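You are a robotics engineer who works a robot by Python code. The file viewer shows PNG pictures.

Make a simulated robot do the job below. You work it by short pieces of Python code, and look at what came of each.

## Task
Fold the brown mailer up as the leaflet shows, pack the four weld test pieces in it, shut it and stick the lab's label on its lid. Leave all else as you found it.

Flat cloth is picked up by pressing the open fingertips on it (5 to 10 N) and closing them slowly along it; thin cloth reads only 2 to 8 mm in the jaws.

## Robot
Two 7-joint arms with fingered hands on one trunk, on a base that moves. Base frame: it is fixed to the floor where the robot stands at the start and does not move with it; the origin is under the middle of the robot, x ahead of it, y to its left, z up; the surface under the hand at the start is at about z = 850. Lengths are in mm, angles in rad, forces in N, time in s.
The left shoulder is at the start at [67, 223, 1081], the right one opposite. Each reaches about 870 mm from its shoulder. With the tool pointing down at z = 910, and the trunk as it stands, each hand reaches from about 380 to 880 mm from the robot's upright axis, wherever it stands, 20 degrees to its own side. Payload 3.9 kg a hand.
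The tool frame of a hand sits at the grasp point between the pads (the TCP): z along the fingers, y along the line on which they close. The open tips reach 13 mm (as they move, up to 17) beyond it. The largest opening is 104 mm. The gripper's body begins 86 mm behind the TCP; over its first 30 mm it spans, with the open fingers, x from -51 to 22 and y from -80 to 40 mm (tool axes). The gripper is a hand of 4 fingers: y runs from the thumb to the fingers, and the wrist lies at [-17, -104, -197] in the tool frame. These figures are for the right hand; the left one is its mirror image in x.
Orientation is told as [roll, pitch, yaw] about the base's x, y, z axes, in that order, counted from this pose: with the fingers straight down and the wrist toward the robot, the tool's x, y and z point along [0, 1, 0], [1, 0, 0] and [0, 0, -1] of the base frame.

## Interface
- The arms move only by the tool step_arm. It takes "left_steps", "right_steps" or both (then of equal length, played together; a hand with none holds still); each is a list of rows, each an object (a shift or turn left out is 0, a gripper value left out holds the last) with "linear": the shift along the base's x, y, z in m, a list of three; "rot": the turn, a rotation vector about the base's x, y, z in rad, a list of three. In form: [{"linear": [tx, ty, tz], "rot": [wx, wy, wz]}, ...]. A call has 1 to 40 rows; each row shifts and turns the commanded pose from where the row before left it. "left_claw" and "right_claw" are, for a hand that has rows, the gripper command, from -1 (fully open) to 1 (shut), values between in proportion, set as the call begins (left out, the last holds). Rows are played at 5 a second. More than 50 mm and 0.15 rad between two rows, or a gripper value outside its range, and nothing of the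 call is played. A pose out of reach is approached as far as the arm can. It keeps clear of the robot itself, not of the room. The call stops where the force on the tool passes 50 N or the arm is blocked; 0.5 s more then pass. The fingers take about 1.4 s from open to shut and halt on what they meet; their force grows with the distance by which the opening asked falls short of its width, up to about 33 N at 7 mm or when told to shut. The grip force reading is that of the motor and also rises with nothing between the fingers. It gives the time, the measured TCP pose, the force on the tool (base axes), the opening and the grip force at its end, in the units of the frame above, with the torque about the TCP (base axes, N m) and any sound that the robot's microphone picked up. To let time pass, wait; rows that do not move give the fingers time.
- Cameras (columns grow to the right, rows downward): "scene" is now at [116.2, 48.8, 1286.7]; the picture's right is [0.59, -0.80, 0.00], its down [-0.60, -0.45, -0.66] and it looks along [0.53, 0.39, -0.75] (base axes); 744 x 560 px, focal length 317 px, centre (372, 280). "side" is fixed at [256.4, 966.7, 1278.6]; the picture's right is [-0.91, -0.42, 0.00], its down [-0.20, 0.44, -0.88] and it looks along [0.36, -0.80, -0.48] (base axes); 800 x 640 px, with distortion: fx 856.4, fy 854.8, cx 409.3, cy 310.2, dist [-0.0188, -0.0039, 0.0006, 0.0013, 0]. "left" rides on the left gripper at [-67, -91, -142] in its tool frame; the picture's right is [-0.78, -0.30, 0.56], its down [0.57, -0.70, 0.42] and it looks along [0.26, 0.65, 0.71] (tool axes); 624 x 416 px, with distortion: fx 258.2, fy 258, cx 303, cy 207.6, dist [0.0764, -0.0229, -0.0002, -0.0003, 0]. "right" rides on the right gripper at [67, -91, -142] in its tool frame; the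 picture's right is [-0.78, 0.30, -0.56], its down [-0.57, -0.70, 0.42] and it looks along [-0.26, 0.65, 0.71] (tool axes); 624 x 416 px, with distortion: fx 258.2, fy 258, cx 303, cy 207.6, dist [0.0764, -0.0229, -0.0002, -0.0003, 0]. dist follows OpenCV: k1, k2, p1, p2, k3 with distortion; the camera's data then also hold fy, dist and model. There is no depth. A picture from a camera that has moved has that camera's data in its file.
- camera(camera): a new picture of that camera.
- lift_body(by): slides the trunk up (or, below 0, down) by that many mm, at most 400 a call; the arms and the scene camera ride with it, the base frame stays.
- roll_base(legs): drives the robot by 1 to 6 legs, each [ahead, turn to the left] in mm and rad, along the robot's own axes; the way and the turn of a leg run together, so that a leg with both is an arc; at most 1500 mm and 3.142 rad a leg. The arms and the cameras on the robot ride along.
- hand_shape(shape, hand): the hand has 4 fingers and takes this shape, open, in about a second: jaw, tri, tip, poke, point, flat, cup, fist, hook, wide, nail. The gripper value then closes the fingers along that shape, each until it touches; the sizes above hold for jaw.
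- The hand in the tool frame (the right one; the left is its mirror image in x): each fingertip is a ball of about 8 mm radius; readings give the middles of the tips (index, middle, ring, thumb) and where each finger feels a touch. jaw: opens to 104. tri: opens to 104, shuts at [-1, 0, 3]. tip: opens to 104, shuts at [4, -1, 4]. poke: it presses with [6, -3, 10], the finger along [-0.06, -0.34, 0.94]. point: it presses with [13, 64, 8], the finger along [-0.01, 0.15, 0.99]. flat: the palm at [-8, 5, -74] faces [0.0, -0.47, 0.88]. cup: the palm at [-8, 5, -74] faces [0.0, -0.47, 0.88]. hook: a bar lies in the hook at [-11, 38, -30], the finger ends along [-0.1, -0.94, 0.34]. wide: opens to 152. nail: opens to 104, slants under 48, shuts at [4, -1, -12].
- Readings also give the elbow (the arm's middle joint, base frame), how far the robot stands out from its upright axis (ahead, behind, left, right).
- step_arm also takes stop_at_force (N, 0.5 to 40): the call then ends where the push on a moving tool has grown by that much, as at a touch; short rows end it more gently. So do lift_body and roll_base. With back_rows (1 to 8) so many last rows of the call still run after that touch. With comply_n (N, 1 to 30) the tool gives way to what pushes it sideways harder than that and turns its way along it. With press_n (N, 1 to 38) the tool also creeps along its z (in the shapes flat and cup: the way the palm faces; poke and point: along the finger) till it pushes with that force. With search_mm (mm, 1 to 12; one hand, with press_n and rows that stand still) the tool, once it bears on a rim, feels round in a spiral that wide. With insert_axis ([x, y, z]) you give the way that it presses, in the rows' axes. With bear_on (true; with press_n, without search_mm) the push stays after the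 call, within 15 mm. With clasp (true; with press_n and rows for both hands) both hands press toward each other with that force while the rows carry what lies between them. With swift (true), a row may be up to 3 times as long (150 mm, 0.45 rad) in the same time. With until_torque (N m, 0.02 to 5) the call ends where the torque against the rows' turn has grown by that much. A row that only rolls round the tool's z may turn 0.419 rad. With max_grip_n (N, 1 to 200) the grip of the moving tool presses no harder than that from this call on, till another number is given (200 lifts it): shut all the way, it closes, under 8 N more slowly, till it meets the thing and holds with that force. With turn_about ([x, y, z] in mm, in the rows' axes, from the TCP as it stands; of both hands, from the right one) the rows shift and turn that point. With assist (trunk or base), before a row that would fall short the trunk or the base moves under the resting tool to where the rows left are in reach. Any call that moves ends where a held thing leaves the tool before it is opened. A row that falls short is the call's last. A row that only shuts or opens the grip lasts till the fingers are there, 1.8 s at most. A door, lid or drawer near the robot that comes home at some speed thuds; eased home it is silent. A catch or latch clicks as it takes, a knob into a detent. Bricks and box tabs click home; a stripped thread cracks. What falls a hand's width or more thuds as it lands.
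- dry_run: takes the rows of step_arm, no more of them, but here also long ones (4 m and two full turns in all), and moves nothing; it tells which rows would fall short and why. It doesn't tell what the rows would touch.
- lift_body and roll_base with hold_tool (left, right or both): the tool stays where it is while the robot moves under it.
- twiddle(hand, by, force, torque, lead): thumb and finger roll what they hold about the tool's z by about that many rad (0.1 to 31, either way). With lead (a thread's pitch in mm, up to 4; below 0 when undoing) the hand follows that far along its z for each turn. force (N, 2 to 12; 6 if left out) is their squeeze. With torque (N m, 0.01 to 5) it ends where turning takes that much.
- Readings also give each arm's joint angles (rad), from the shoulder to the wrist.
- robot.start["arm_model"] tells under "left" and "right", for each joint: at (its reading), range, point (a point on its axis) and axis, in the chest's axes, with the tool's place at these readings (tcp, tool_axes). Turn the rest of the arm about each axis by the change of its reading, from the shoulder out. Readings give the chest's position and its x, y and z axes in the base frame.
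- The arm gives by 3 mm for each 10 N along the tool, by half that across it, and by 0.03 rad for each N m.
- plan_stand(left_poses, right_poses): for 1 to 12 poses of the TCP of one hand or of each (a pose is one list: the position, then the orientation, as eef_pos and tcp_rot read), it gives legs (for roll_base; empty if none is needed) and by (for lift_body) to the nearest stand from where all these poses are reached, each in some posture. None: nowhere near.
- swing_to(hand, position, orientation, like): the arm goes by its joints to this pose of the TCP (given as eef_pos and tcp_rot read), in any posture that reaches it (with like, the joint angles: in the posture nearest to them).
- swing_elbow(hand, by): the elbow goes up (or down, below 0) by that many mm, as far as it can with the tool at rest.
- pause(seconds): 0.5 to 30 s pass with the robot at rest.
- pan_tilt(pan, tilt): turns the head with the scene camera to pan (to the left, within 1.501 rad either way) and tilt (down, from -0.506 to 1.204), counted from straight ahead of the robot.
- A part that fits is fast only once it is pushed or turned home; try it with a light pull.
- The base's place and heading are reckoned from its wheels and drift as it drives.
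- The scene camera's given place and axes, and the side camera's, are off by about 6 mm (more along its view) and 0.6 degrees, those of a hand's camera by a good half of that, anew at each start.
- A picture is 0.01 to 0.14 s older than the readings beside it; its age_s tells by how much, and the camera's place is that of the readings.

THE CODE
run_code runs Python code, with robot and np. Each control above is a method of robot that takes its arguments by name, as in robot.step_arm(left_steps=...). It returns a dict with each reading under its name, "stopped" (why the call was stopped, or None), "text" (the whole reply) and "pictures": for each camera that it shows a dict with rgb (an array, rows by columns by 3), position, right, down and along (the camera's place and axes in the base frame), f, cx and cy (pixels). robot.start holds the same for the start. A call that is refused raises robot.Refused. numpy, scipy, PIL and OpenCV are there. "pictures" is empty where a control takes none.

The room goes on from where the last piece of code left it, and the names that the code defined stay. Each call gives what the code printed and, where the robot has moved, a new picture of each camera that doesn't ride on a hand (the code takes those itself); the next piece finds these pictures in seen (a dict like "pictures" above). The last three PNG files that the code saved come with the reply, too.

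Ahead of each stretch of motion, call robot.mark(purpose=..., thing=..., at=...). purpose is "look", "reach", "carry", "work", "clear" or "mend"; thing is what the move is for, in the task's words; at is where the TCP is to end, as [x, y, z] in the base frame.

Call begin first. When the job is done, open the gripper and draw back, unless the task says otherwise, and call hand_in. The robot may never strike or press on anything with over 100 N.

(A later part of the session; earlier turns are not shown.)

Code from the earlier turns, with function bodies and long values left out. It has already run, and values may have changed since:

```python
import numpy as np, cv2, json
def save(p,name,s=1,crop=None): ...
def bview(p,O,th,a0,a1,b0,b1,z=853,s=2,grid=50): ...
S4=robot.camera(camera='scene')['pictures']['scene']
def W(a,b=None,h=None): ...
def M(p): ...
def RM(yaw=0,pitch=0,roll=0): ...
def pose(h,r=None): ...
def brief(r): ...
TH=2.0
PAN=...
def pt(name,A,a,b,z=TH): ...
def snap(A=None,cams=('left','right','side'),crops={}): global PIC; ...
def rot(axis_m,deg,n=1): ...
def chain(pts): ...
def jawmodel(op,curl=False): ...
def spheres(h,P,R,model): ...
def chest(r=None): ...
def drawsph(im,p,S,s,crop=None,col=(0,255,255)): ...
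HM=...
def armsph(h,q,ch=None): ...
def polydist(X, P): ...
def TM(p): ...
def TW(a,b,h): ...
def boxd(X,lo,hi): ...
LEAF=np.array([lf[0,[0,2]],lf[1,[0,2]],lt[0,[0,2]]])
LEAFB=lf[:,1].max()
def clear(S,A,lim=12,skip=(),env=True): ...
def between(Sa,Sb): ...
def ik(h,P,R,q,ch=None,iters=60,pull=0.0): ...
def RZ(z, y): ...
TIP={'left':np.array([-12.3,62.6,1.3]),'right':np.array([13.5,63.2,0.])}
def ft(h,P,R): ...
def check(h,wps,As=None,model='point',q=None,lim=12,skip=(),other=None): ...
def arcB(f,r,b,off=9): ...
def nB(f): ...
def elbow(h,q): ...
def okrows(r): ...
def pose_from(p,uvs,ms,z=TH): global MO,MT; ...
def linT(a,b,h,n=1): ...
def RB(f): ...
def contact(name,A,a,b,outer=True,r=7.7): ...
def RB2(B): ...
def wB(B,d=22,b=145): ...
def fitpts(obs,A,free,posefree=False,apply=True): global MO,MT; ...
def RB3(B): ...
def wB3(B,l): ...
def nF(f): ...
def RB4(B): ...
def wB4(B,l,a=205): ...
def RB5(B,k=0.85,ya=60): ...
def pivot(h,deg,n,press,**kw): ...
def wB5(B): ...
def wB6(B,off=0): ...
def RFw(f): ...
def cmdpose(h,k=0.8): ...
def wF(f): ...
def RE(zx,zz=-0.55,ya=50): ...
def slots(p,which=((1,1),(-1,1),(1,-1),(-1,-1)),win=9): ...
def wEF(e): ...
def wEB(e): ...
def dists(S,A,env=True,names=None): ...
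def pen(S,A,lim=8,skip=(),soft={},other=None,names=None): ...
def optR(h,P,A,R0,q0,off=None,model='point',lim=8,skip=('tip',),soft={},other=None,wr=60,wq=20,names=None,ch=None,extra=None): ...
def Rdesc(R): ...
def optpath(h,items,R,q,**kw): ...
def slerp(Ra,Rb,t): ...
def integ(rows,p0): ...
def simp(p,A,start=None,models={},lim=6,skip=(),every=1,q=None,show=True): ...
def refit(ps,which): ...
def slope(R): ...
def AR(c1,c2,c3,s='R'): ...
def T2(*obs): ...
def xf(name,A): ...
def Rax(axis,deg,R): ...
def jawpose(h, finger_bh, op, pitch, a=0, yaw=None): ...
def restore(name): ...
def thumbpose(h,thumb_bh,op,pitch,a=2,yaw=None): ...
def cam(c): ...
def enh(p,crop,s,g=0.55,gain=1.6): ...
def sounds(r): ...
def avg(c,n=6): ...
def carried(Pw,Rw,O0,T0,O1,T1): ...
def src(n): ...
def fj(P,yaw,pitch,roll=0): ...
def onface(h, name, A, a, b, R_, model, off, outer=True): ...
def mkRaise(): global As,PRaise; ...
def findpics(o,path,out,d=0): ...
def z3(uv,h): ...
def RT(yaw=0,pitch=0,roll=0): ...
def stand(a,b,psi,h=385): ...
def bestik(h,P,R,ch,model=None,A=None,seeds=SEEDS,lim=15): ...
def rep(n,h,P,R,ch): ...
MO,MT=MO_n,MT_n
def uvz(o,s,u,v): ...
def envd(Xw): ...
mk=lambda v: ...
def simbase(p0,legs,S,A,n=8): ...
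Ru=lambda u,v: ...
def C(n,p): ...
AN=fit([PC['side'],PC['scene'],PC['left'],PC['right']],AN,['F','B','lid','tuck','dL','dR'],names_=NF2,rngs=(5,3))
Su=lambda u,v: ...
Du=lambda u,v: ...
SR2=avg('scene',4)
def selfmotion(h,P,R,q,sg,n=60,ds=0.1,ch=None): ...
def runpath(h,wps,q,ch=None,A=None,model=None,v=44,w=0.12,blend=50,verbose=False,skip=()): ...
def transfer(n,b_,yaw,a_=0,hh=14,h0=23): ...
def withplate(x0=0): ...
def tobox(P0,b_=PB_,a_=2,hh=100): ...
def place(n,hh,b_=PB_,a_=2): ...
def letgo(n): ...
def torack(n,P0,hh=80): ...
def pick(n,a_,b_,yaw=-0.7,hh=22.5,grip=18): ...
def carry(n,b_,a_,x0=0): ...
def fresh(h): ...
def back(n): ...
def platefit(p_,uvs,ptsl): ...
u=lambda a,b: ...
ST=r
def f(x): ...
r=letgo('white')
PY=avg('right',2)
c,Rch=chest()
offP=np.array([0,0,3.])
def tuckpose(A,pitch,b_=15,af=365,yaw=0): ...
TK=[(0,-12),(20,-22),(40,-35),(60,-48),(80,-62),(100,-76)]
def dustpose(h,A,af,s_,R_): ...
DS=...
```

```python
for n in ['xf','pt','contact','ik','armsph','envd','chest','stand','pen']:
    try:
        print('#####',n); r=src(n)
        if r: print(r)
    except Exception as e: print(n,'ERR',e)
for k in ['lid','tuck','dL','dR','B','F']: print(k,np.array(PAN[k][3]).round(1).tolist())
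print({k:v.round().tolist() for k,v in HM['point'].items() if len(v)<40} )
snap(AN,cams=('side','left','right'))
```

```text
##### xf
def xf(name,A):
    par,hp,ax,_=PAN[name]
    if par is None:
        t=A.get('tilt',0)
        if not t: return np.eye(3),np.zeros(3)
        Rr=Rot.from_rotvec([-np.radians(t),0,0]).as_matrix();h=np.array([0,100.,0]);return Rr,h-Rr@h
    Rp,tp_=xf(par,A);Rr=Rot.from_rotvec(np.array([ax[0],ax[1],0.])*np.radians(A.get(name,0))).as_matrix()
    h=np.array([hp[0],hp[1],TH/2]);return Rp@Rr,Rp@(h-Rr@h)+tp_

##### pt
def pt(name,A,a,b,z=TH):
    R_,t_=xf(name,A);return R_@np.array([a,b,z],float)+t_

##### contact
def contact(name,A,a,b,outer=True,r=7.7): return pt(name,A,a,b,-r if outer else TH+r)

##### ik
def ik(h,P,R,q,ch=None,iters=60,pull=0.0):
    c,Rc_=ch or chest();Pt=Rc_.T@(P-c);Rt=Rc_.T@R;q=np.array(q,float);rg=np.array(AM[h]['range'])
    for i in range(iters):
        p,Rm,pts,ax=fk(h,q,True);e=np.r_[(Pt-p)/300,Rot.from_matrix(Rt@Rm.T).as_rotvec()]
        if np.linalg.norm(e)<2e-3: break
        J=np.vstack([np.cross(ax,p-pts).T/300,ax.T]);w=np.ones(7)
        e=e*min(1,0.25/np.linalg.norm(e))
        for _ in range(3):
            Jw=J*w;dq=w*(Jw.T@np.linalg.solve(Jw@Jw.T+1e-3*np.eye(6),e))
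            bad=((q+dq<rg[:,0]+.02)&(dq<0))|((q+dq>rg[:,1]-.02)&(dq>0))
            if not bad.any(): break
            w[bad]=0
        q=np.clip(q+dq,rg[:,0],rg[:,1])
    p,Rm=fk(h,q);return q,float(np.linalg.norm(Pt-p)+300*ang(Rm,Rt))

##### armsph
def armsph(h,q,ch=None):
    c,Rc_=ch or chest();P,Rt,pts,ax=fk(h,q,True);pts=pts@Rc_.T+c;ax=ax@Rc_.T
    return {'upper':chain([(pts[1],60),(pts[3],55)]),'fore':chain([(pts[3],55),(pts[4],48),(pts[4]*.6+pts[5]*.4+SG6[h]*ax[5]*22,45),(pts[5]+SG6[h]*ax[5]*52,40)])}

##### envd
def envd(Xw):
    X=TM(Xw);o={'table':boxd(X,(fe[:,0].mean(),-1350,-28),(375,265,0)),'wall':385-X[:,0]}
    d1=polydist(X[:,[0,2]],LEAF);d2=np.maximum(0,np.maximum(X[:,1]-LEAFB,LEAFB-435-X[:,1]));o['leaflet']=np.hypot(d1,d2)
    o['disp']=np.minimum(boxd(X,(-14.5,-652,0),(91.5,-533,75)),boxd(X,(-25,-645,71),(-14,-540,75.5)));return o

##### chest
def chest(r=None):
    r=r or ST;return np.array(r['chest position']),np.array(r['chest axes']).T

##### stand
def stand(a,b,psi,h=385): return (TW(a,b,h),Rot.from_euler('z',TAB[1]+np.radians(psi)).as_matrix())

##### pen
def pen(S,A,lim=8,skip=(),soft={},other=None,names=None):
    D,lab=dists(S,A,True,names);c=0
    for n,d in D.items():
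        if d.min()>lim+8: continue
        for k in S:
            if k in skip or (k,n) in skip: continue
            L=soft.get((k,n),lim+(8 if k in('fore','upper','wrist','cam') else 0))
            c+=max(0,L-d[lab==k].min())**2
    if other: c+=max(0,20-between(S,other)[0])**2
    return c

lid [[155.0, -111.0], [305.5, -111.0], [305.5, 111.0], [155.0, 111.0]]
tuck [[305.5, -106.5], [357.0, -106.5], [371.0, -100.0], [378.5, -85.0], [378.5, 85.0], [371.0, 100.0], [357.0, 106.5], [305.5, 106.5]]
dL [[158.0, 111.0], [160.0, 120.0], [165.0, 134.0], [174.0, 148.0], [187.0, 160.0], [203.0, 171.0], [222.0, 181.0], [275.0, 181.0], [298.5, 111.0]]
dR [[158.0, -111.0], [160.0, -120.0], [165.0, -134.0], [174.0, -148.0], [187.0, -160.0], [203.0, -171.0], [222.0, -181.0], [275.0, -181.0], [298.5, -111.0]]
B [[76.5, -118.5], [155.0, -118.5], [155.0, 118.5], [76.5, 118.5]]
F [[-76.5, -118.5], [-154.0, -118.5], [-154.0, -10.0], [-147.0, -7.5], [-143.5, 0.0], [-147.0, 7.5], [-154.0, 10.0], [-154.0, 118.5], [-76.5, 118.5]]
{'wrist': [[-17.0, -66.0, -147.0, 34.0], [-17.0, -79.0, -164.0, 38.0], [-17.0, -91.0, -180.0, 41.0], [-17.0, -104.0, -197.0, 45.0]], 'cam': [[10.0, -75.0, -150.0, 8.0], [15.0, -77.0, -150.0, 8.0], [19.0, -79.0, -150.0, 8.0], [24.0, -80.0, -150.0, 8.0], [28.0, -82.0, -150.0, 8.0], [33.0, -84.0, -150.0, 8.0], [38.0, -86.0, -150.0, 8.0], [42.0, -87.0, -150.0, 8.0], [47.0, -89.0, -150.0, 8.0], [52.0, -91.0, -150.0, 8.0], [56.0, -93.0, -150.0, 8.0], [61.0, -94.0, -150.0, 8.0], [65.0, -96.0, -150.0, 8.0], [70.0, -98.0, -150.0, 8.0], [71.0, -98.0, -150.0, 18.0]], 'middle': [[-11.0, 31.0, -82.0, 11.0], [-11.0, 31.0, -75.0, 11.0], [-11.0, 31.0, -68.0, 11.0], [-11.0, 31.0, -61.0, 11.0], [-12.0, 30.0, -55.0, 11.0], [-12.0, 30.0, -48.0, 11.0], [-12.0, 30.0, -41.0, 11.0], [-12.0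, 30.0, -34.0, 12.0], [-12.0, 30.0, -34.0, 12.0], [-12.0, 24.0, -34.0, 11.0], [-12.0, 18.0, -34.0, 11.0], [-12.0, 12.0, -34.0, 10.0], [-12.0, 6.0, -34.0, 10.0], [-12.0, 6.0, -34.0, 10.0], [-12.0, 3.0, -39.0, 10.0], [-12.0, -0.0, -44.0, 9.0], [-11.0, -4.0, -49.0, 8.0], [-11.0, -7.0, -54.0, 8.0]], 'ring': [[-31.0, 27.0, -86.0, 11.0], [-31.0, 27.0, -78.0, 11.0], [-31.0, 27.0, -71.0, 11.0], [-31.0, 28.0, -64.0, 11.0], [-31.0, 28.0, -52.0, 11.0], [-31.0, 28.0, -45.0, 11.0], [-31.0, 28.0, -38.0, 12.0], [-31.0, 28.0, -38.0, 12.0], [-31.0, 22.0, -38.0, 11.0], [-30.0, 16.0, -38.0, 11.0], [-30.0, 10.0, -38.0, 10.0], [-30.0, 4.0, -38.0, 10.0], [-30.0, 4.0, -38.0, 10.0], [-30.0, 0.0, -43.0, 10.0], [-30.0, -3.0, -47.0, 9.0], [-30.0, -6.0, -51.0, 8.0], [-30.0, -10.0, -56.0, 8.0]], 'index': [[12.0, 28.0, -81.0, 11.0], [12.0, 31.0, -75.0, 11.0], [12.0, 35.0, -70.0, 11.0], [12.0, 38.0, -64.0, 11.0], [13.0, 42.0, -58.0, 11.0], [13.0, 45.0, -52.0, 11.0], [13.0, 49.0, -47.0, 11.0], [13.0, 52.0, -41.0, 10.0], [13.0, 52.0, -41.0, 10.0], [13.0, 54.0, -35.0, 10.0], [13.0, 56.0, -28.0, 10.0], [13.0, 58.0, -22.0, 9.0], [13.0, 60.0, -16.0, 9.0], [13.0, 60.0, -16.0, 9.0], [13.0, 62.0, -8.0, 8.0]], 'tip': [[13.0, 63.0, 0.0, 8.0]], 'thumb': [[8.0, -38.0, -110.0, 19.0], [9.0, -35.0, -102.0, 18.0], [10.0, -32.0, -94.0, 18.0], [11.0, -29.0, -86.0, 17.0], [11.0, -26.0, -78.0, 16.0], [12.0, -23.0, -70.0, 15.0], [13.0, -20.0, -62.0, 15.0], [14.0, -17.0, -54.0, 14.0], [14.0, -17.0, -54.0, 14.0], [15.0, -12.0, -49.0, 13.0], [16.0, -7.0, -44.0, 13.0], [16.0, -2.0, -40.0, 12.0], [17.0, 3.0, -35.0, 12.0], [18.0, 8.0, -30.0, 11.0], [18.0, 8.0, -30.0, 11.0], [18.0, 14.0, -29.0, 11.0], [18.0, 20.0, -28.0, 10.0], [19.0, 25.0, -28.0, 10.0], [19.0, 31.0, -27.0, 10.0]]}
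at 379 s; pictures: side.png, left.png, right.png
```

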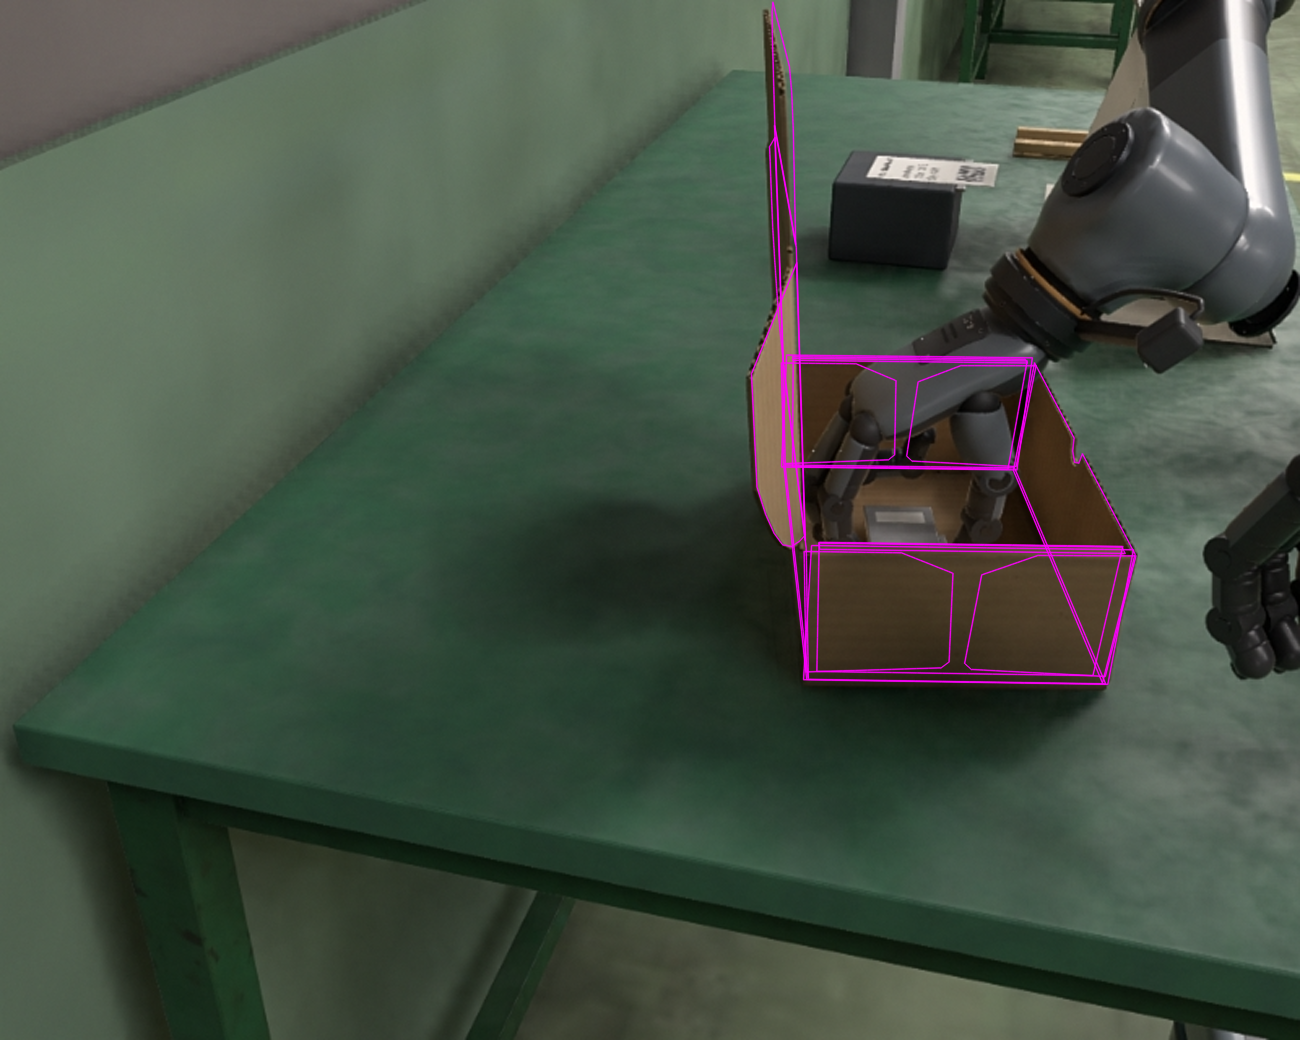

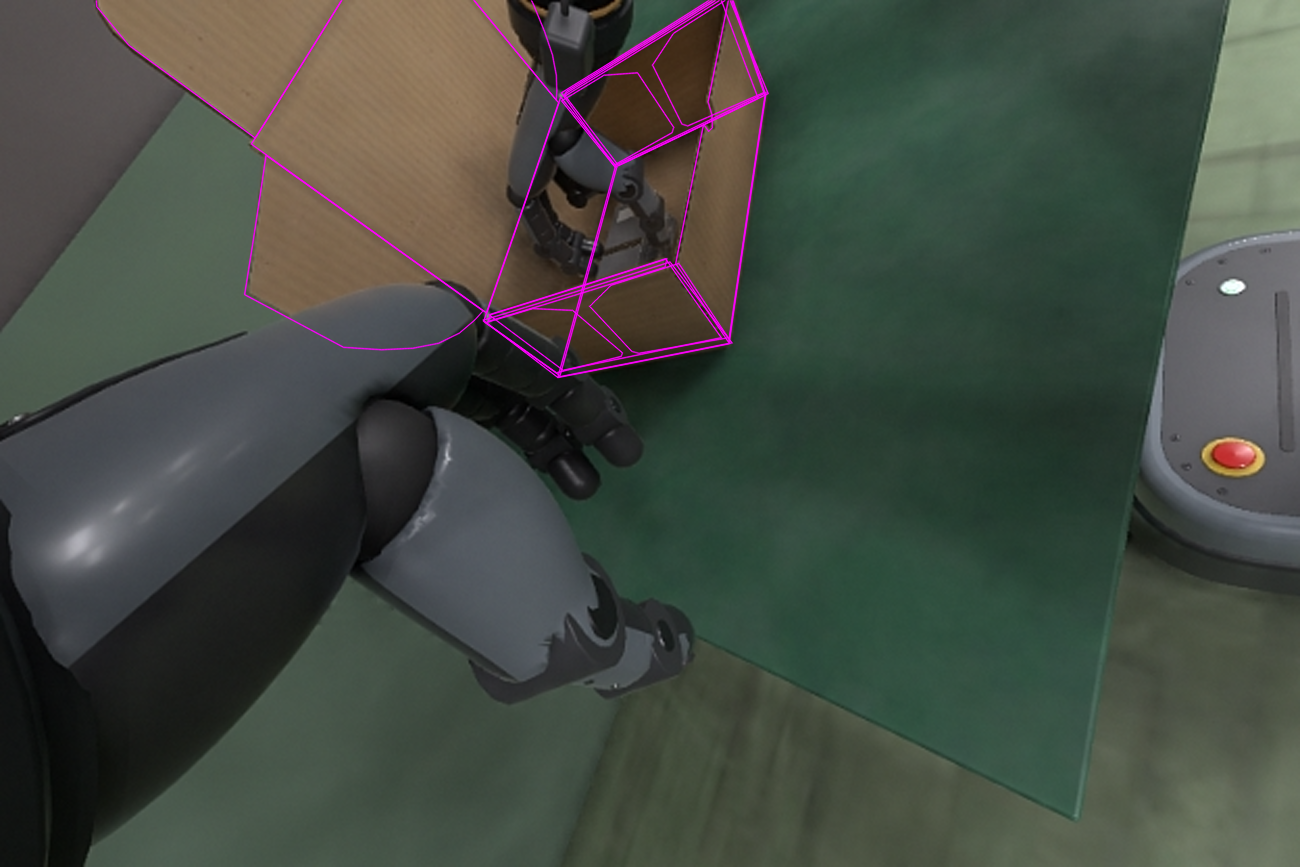

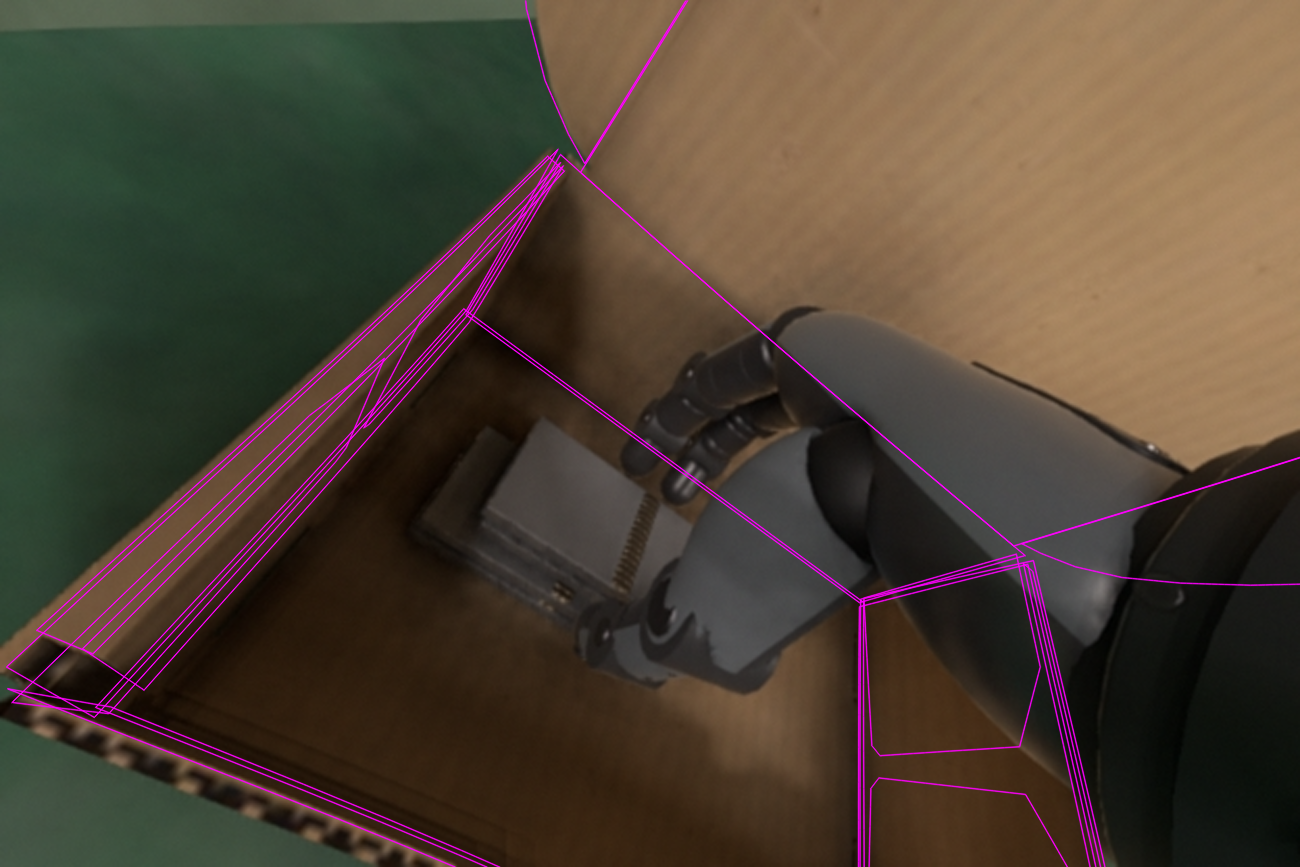

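```python
import os,glob,time
print(os.getcwd(),sorted(glob.glob('*.png')))
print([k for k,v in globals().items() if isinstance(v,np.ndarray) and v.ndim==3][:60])
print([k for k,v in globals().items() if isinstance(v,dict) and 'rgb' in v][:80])
print(LEAF,LEAFB)
p=cam('scene');save(p,'scene.png',s=2)
```

```text
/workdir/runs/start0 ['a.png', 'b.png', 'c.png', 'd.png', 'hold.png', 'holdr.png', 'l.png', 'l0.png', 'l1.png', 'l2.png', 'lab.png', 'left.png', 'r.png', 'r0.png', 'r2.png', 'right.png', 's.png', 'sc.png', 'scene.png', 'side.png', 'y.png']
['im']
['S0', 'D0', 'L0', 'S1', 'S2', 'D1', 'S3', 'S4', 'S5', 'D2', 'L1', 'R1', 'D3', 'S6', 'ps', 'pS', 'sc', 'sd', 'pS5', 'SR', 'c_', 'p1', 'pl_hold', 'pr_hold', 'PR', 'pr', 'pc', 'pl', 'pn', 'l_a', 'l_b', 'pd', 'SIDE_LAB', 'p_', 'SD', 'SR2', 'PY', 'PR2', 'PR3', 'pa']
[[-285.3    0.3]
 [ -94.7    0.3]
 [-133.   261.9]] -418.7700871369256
at 379 s; pictures: scene.png
```

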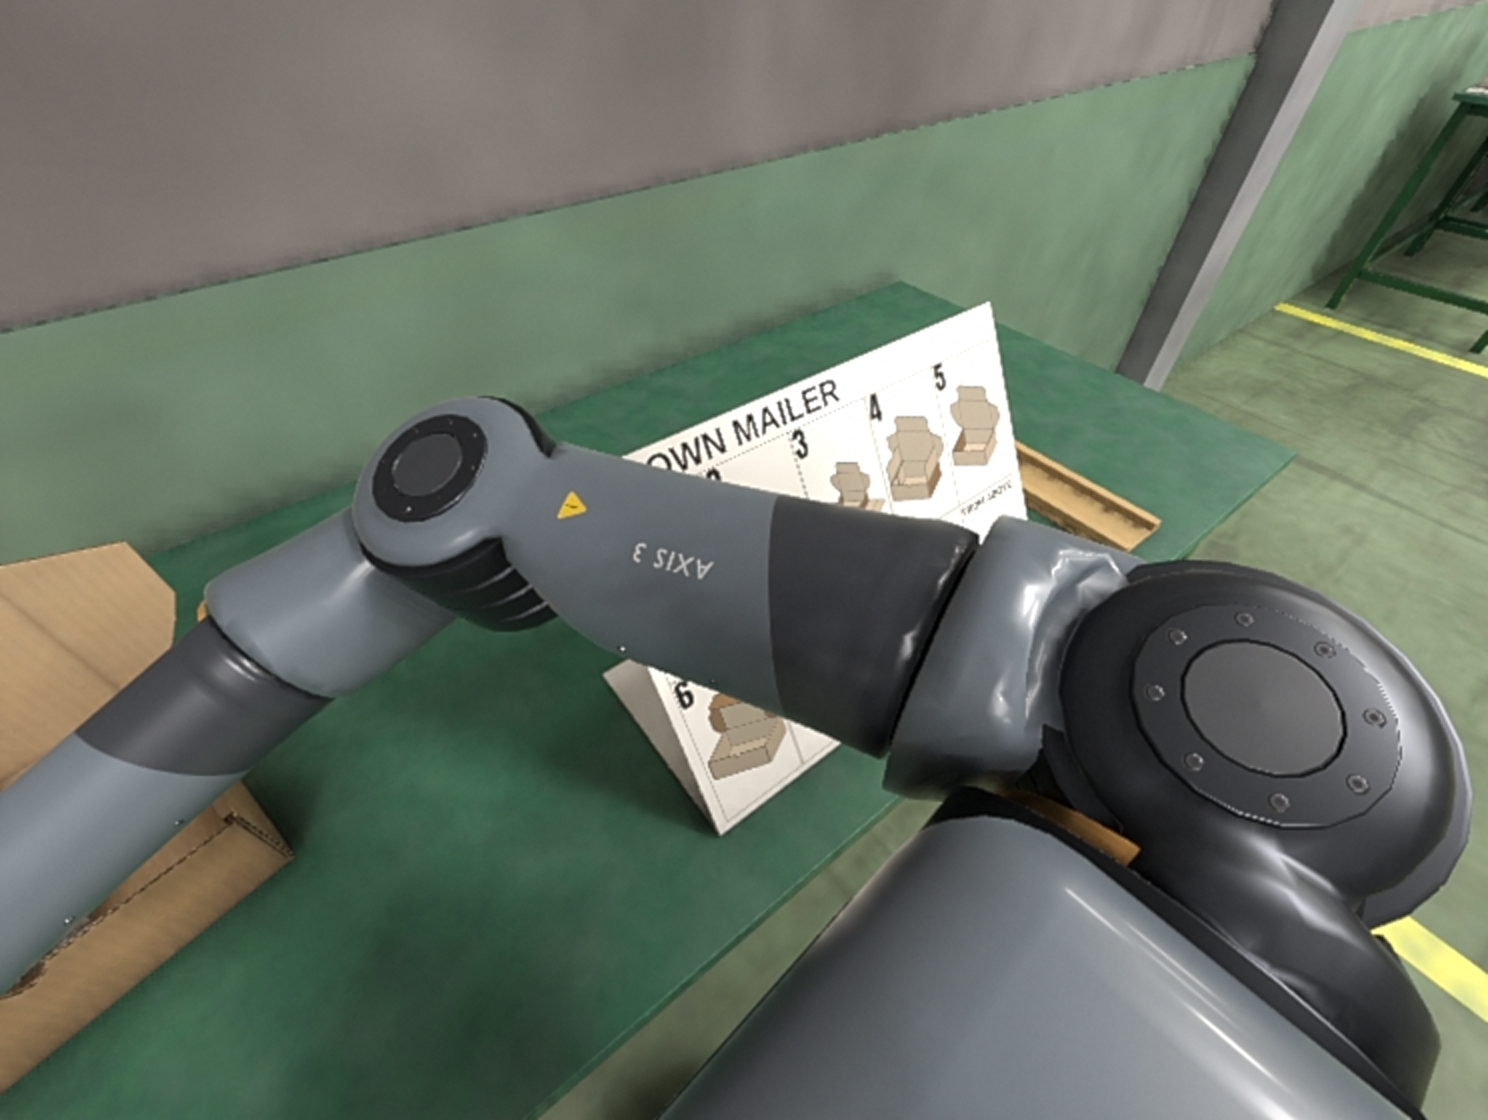

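```python
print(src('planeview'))
ims=[]
for n in ['S0','S1','S2','S3','S4','S5','S6','ps','pS','sc','pS5','SR','SR2','PY']:
    p=globals()[n];im=cv2.resize(p['rgb'],(372,280));im=np.ascontiguousarray(im);cv2.putText(im,n,(5,20),0,.7,(255,0,0),2);ims.append(im)
while len(ims)%4: ims.append(ims[0]*0)
save(np.vstack([np.hstack(ims[i:i+4]) for i in range(0,len(ims),4)]),'a.png')
```

```text
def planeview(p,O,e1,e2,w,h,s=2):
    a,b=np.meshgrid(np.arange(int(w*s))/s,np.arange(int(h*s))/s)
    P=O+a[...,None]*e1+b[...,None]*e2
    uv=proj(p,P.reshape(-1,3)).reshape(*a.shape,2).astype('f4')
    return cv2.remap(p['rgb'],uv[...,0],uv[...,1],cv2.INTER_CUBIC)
at 379 s; pictures: a.png
```

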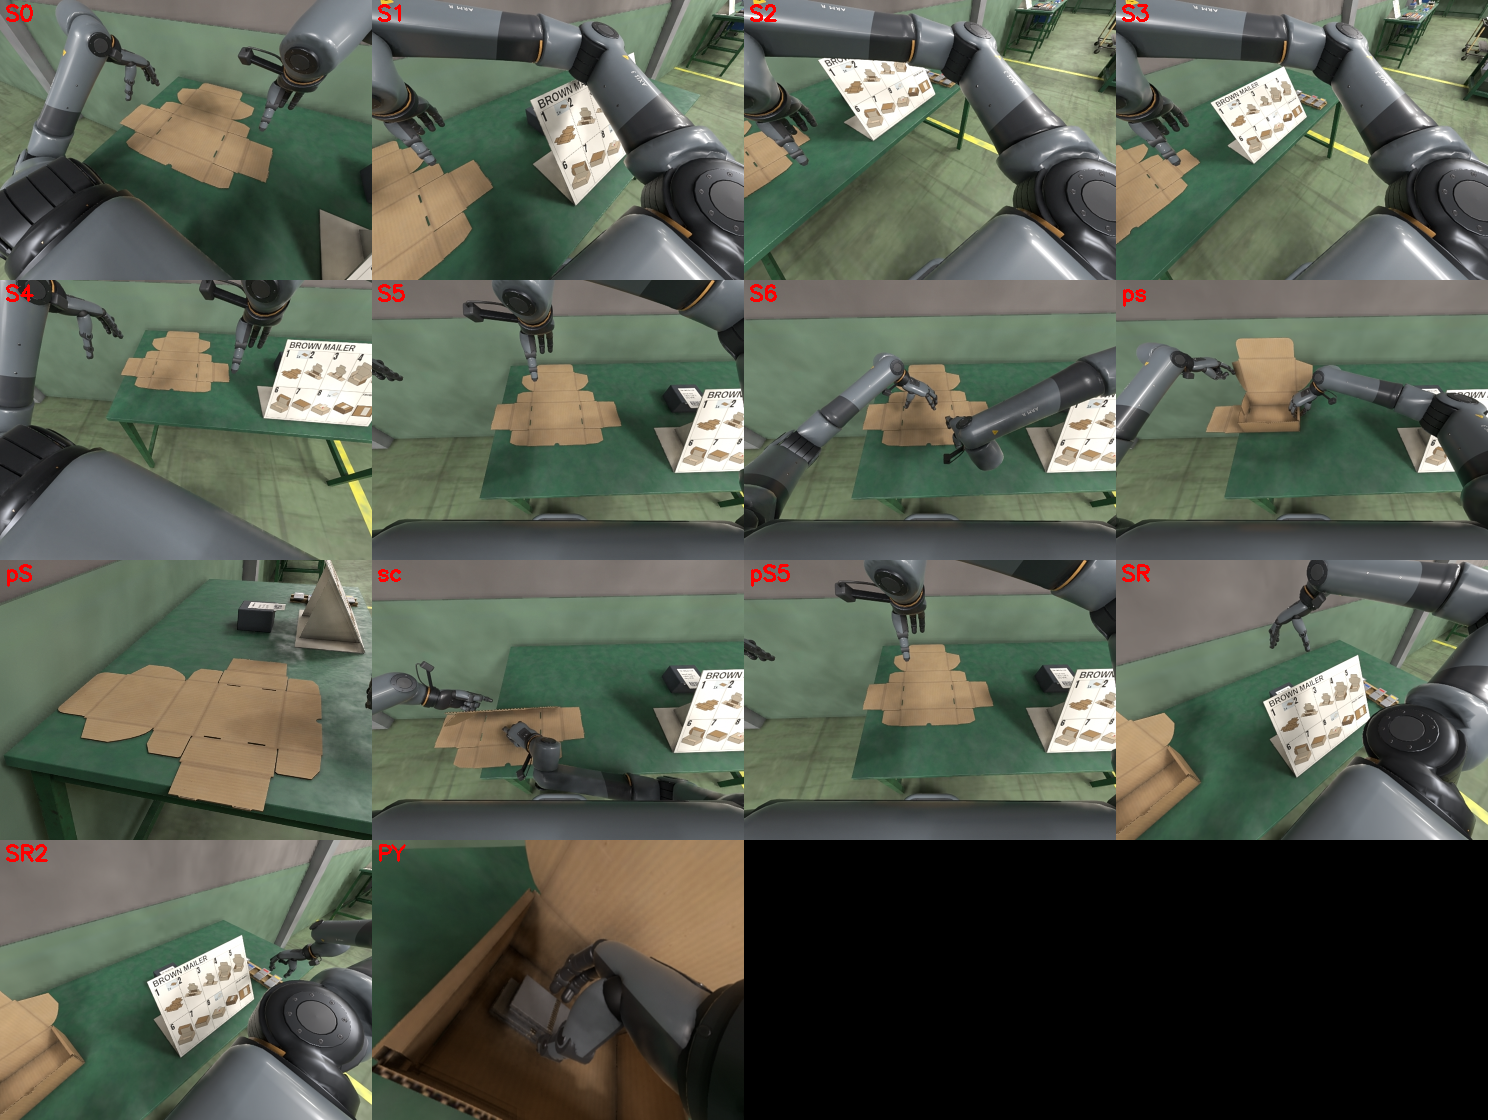

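```python
save(SR2,'a.png',s=6,crop=(280,180,530,440));save(S4,'b.png',s=6,crop=(515,110,744,300))
```

```text
at 379 s; pictures: a.png, b.png
```

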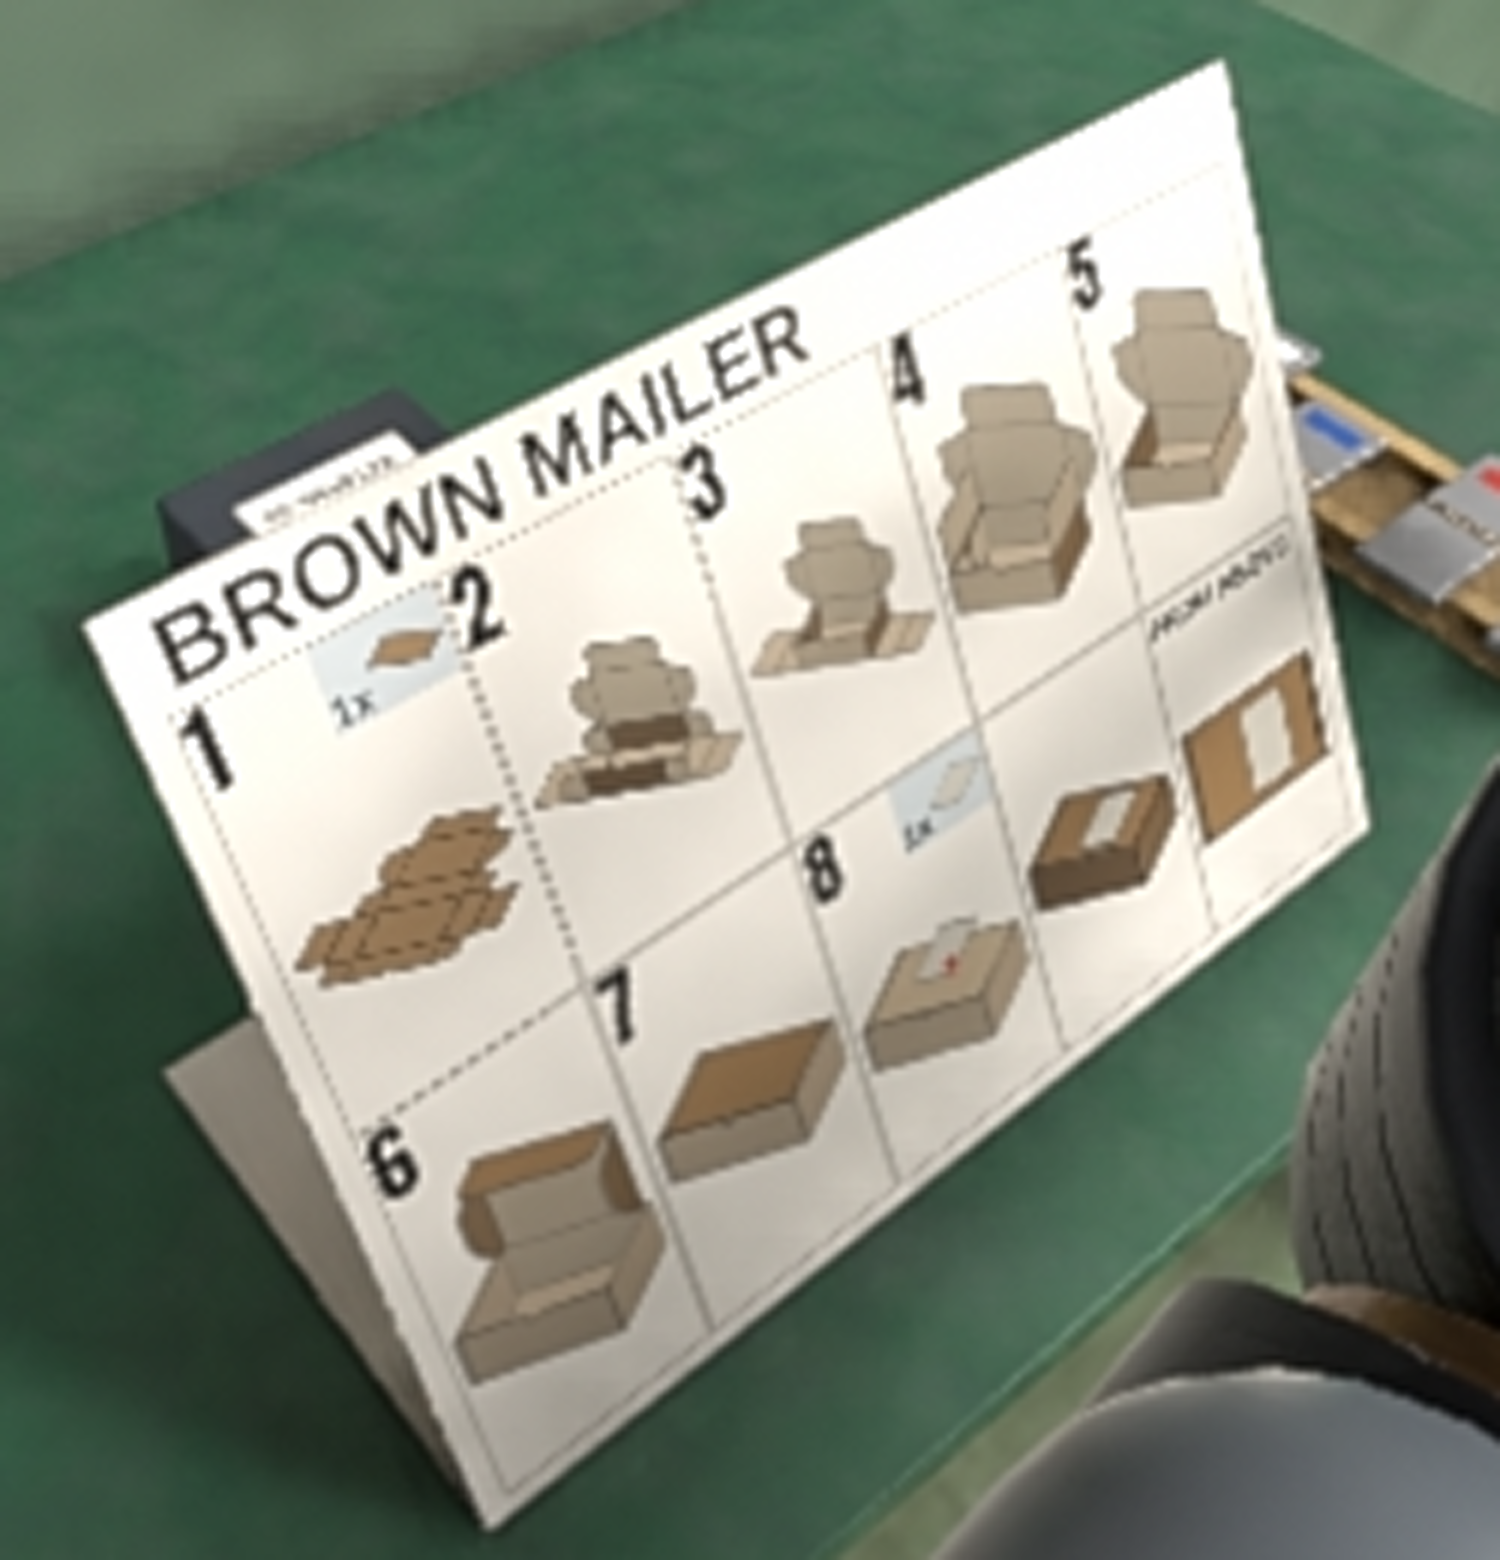

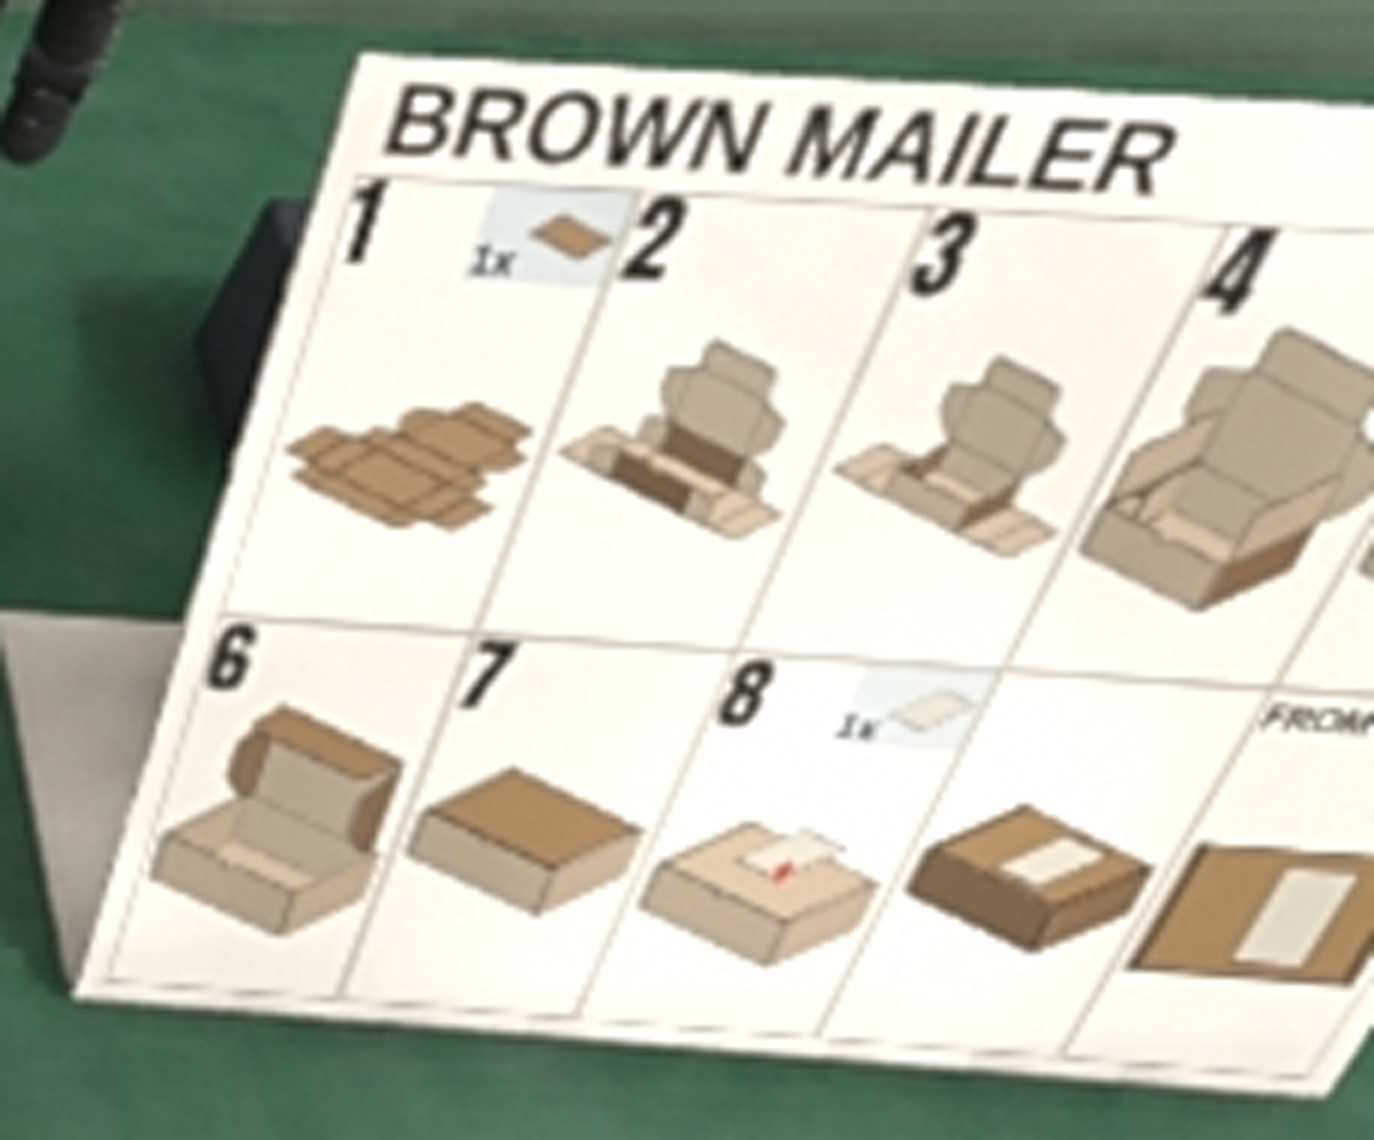

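```python
from scipy.optimize import minimize,least_squares
print(TH)
def qs(pathL,pathR,mu=0.9,My=1.1,sb=33,mut=.4,hold=None,n=6,x0=None,verbose=True):
    # x: lid total tilt(deg fwd of now), thL, thR, ua, ub, psi(deg)
    H=np.array([81.4,0,80.]);My_=np.array([.222,.14,.14])*My*1000;k=My_/sb
    x=np.array(x0 if x0 is not None else [0,-19,-1,0,0,0.]);rest=x[:3].copy()
    feet=np.array([[-40,-40],[-40,100],[55,-40],[55,100.]]);Ff=7*mut/4
    def frames(x):
        ph=np.radians(85.7+x[0]);u=np.array([np.cos(ph),0,np.sin(ph)]);nn=np.array([-np.sin(ph),0,np.cos(ph)])
        c,s=np.cos(np.radians(x[5])),np.sin(np.radians(x[5]));Rz=np.array([[c,-s,0],[s,c,0],[0,0,1]]);t=np.array([x[3],x[4],0]);o=[]
        for sg,th in((1,x[1]),(-1,x[2])):
            th=np.radians(th);e=np.array([0,sg,0]);d=e*np.cos(th)+nn*np.sin(th);m=e*np.sin(th)-nn*np.cos(th)
            o.append((Rz@(H+e*111)+t,np.array([Rz@u,Rz@d,Rz@m])))
        return o,(feet@Rz[:2,:2].T+t[:2])
    def hub(d,F,kk):
        return np.where(d*kk<F,.5*kk*d*d,F*(d-.5*F/kk))
    fa=frames(x)[1];anc=[None,None];N=[0,0];out=[]
    pl=np.array(pathL,float);pr=np.array(pathR,float)
    for i in range(len(pl)-1):
      for f in np.linspace(0,1,n+1)[1:]:
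        T=[pl[i]*(1-f)+pl[i+1]*f,pr[i]*(1-f)+pr[i+1]*f]
        for it in range(2):
            def E(x):
                fr,ft_=frames(x);e=(hub(abs(x[:3]-rest),My_,k)).sum()*np.pi/180
                e+=hub(np.sqrt(((ft_-fa)**2).sum(1)+1e-9),Ff,3.).sum()
                for j in(0,1):
                    l=fr[j][1]@(T[j]-fr[j][0]);e+=.5*2*max(0,9.2-l[2])**2
                    if anc[j] is not None: e+=hub(np.sqrt(((l[:2]-anc[j])**2).sum()+1e-9),mu*N[j],2.)
                if hold is not None and hold[i]: e+=.5*(x[0]**2+x[3]**2+x[4]**2+x[5]**2)
                return e
            x=minimize(E,x,method='BFGS',options=dict(gtol=1e-2,maxiter=60)).x
            fr,ft_=frames(x);Ls=[fr[j][1]@(T[j]-fr[j][0]) for j in(0,1)];N=[2*max(0,9.2-l[2]) for l in Ls]
        for j in(0,1):
            if anc[j] is None or N[j]==0: anc[j]=Ls[j][:2]
            else:
                d=Ls[j][:2]-anc[j];m=np.linalg.norm(d);lim=mu*N[j]/2
                if m>lim: anc[j]=Ls[j][:2]-d/m*lim
        d=x[:3]-rest;rest=x[:3]-np.clip(d,-sb,sb)
        d=ft_-fa;m=np.linalg.norm(d,axis=1,keepdims=True);fa=ft_-d*np.minimum(1,Ff/3/np.maximum(m,1e-9))
      out.append((x.copy(),Ls,N))
      if verbose: print(i+1,x.round().tolist(),[l[:2].round().tolist() for l in Ls],np.round(N,1))
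    return out
def dpt(h,th,lid,af,s_,B=86.4):
    n='dL' if h=='left' else 'dR';sg=1 if h=='left' else -1
    return contact(n,{**AN,'B':B,'lid':lid,n:th},af,sg*(111+s_))
pl_=[dpt('left',a,l,af,s_) for a,b,l,af,s_ in DS];pr_=[dpt('right',b,l,af,s_) for a,b,l,af,s_ in DS]
t=time.time()
for mu in(.6,1.0):
    print('mu',mu);o=qs(pl_,pr_,mu=mu,n=5)
print(time.time()-t)
```

```text
2.0
mu 0.6
1 [10.0, -4.0, -1.0, -0.0, 0.0, 1.0] [[67.0, 60.0], [67.0, 62.0]] [1.1 0. ]
2 [23.0, -2.0, 6.0, -2.0, -0.0, 2.0] [[70.0, 53.0], [73.0, 55.0]] [1.7 0.7]
3 [31.0, -7.0, 8.0, -11.0, -1.0, 2.0] [[74.0, 38.0], [79.0, 38.0]] [1.7 1.3]
4 [31.0, -14.0, 3.0, -17.0, -0.0, 1.0] [[78.0, 20.0], [81.0, 19.0]] [1.4 1.3]
5 [27.0, -19.0, -2.0, -20.0, 0.0, 0.0] [[81.0, 5.0], [81.0, 3.0]] [0.9 1.4]
6 [42.0, -19.0, -1.0, -20.0, 0.0, 0.0] [[76.0, 3.0], [77.0, 2.0]] [1.1 2.2]
7 [60.0, -19.0, -2.0, -19.0, 0.0, 0.0] [[72.0, 2.0], [74.0, 0.0]] [0.9 2.5]
8 [74.0, -19.0, -3.0, -19.0, 0.0, 0.0] [[70.0, 1.0], [72.0, -1.0]] [1.  2.5]
mu 1.0
1 [10.0, -4.0, -1.0, -0.0, 0.0, 1.0] [[67.0, 60.0], [67.0, 62.0]] [1.1 0. ]
2 [23.0, -3.0, 6.0, -3.0, -1.0, 2.0] [[70.0, 53.0], [73.0, 55.0]] [1.6 0.7]
3 [30.0, -9.0, 7.0, -14.0, -2.0, 2.0] [[73.0, 39.0], [77.0, 37.0]] [1.5 1.3]
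4 [30.0, -16.0, 2.0, -20.0, -1.0, 1.0] [[77.0, 21.0], [80.0, 19.0]] [1.2 1.3]
5 [25.0, -19.0, -3.0, -23.0, -0.0, 0.0] [[80.0, 5.0], [81.0, 3.0]] [0.7 1.4]
6 [41.0, -19.0, -2.0, -22.0, -0.0, 0.0] [[75.0, 4.0], [76.0, 1.0]] [1.  2.4]
7 [59.0, -19.0, -3.0, -22.0, -0.0, 1.0] [[70.0, 2.0], [72.0, -0.0]] [0.9 2.7]
8 [73.0, -20.0, -4.0, -22.0, -0.0, 1.0] [[68.0, 1.0], [71.0, -1.0]] [0.7 2.9]
6.873566389083862
at 379 s; pictures: none, as the robot has not moved
```

```python
def qs1(path,mu=0.9,My=1.1,sb=33,ratio=1.,th0=-19,sg=1,n=6,verbose=True,x0=None,rest0=None):
    # x: B, lid, flap
    My_=np.array([.237,.222*ratio,.14])*My*1000;k=My_/sb
    x=np.array(x0 if x0 is not None else [86.4,-.7,th0],float);rest=np.array(rest0 if rest0 is not None else [90-sb,-.7,th0],float)
    def frame(x):
        B=np.radians(x[0]);H=np.array([76.5+78.5*np.cos(B),0,1+78.5*np.sin(B)]);ph=np.radians(x[0]+x[1])
        u=np.array([np.cos(ph),0,np.sin(ph)]);nn=np.array([-np.sin(ph),0,np.cos(ph)]);th=np.radians(x[2]);e=np.array([0,sg,0])
        return H+e*111,np.array([u,e*np.cos(th)+nn*np.sin(th),e*np.sin(th)-nn*np.cos(th)])
    hub=lambda d,F,kk: np.where(d*kk<F,.5*kk*d*d,F*(d-.5*F/kk))
    anc=None;N=0;out=[];pl=np.array(path,float)
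    for i in range(len(pl)-1):
      for f in np.linspace(0,1,n+1)[1:]:
        T=pl[i]*(1-f)+pl[i+1]*f
        for it in range(2):
            def E(x):
                o,R_=frame(x);l=R_@(T-o)
                e=hub(abs(x-rest),My_,k).sum()*np.pi/180+.5*2*max(0,8.7-l[2])**2+5*max(0,x[0]-90)**2+5*max(0,85.9-x[0])**2
                if anc is not None: e+=hub(np.sqrt(((l[:2]-anc)**2).sum()+1e-9),mu*N,2.)
                return e
            x=minimize(E,x,method='BFGS',options=dict(gtol=1e-2,maxiter=60)).x
            o,R_=frame(x);l=R_@(T-o);N=2*max(0,8.7-l[2])
        if anc is None or N==0: anc=l[:2]
        else:
            d=l[:2]-anc;m=np.linalg.norm(d);lim=mu*N/2
            if m>lim: anc=l[:2]-d/m*lim
        rest=x-np.clip(x-rest,-sb,sb)
      out.append(np.r_[x,l[:2],N,rest[1:]])
    out=np.array(out)
    if verbose: print(out.round().astype(int).T)
    return out
# (flap, lid, B, flat a, s)
PL=[(-19,-.7,86.4,212,53),(-2,9,87,212,53),(14,16,89,212,52),(32,14,89,212,50),(55,8,88,212,48),(80,2,87,212,46),(100,-2,86.4,212,46),(118,-6,86.4,212,48),(132,-9,86.4,212,50)]
pl_=[dpt('left',th,l,af,s_,B) for th,l,B,af,s_ in PL];print(np.round(pl_).tolist())
for kw in(dict(mu=.6),dict(mu=1.0),dict(mu=.6,sb=42),dict(mu=1,sb=25),dict(mu=.8,ratio=.8)):
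    print(kw);o=qs1(pl_,n=5,**kw)
```

```text
[[111.0, 158.0, 134.0], [85.0, 164.0, 137.0], [59.0, 164.0, 133.0], [46.0, 158.0, 131.0], [39.0, 146.0, 133.0], [38.0, 128.0, 137.0], [40.0, 112.0, 141.0], [45.0, 96.0, 143.0], [52.0, 84.0, 144.0]]
{'mu': 0.6}
[[ 86  90  90  87  86  85  85  85]
 [ 11  18  18  11   4  -1  -4  -6]
 [ -2   8  24  53  78  98 116 130]
 [ 57  57  58  58  57  57  58  58]
 [ 53  52  48  48  48  48  49  50]
 [  1   3   3   3   3   3   3   3]
 [ -1  -1  -1  -1  -1  -1  -1  -1]
 [-19 -19  -9  20  45  65  83  97]]
{'mu': 1.0}
[[ 86  90  89  86  85  85  85  85]
 [ 11  18  14   9   2  -3  -6  -8]
 [ -2   8  30  56  79  97 115 129]
 [ 57  57  57  57  56  55  56  57]
 [ 53  52  50  51  50  50  51  52]
 [  1   3   3   3   3   3   3   3]
 [ -1  -1  -1  -1  -1  -1  -1  -1]
 [-19 -19  -3  23  46  64  82  96]]
{'mu': 0.6, 'sb': 42}
[[ 86  89  90  90  90  90  90  88]
 [ 11  18  23  35  41  37  27  20]
 [ -2   9  17  11  -7 -20 -28 -31]
 [ 57  57  59  65  69  70  71  70]
 [ 53  52  47  34  18   3 -13 -27]
 [  1   2   3   4   3   3   2   1]
 [ -1  -1  -1  -1  -1  -1  -1  -1]
 [-19 -19 -19 -19 -19 -19 -19 -19]]
{'mu': 1, 'sb': 25}
[[ 87  90  89  86  85  85  85  85]
 [  9  16  12   8   1  -3  -7  -9]
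 [ -3   9  33  56  79  97 115 129]
 [ 57  57  56  56  55  55  55  56]
 [ 53  52  52  52  51  51  51  52]
 [  2   3   3   3   3   3   3   3]
 [ -1  -1  -1  -1  -1  -1  -1  -1]
 [-19 -16   8  31  54  72  90 104]]
{'mu': 0.8, 'ratio': 0.8}
[[ 86  90  90  90  90  90  88  86]
 [ 12  21  27  41  43  37  31  26]
 [ -3   5  12  -1 -12 -20 -25 -26]
 [ 57  57  59  64  68  70  72  72]
 [ 53  52  47  35  19   3 -13 -26]
 [  1   2   3   3   2   2   1   1]
 [ -1  -1  -1   8  10  10  10  10]
 [-19 -19 -19 -19 -19 -19 -19 -19]]
at 379 s; pictures: none, as the robot has not moved
```

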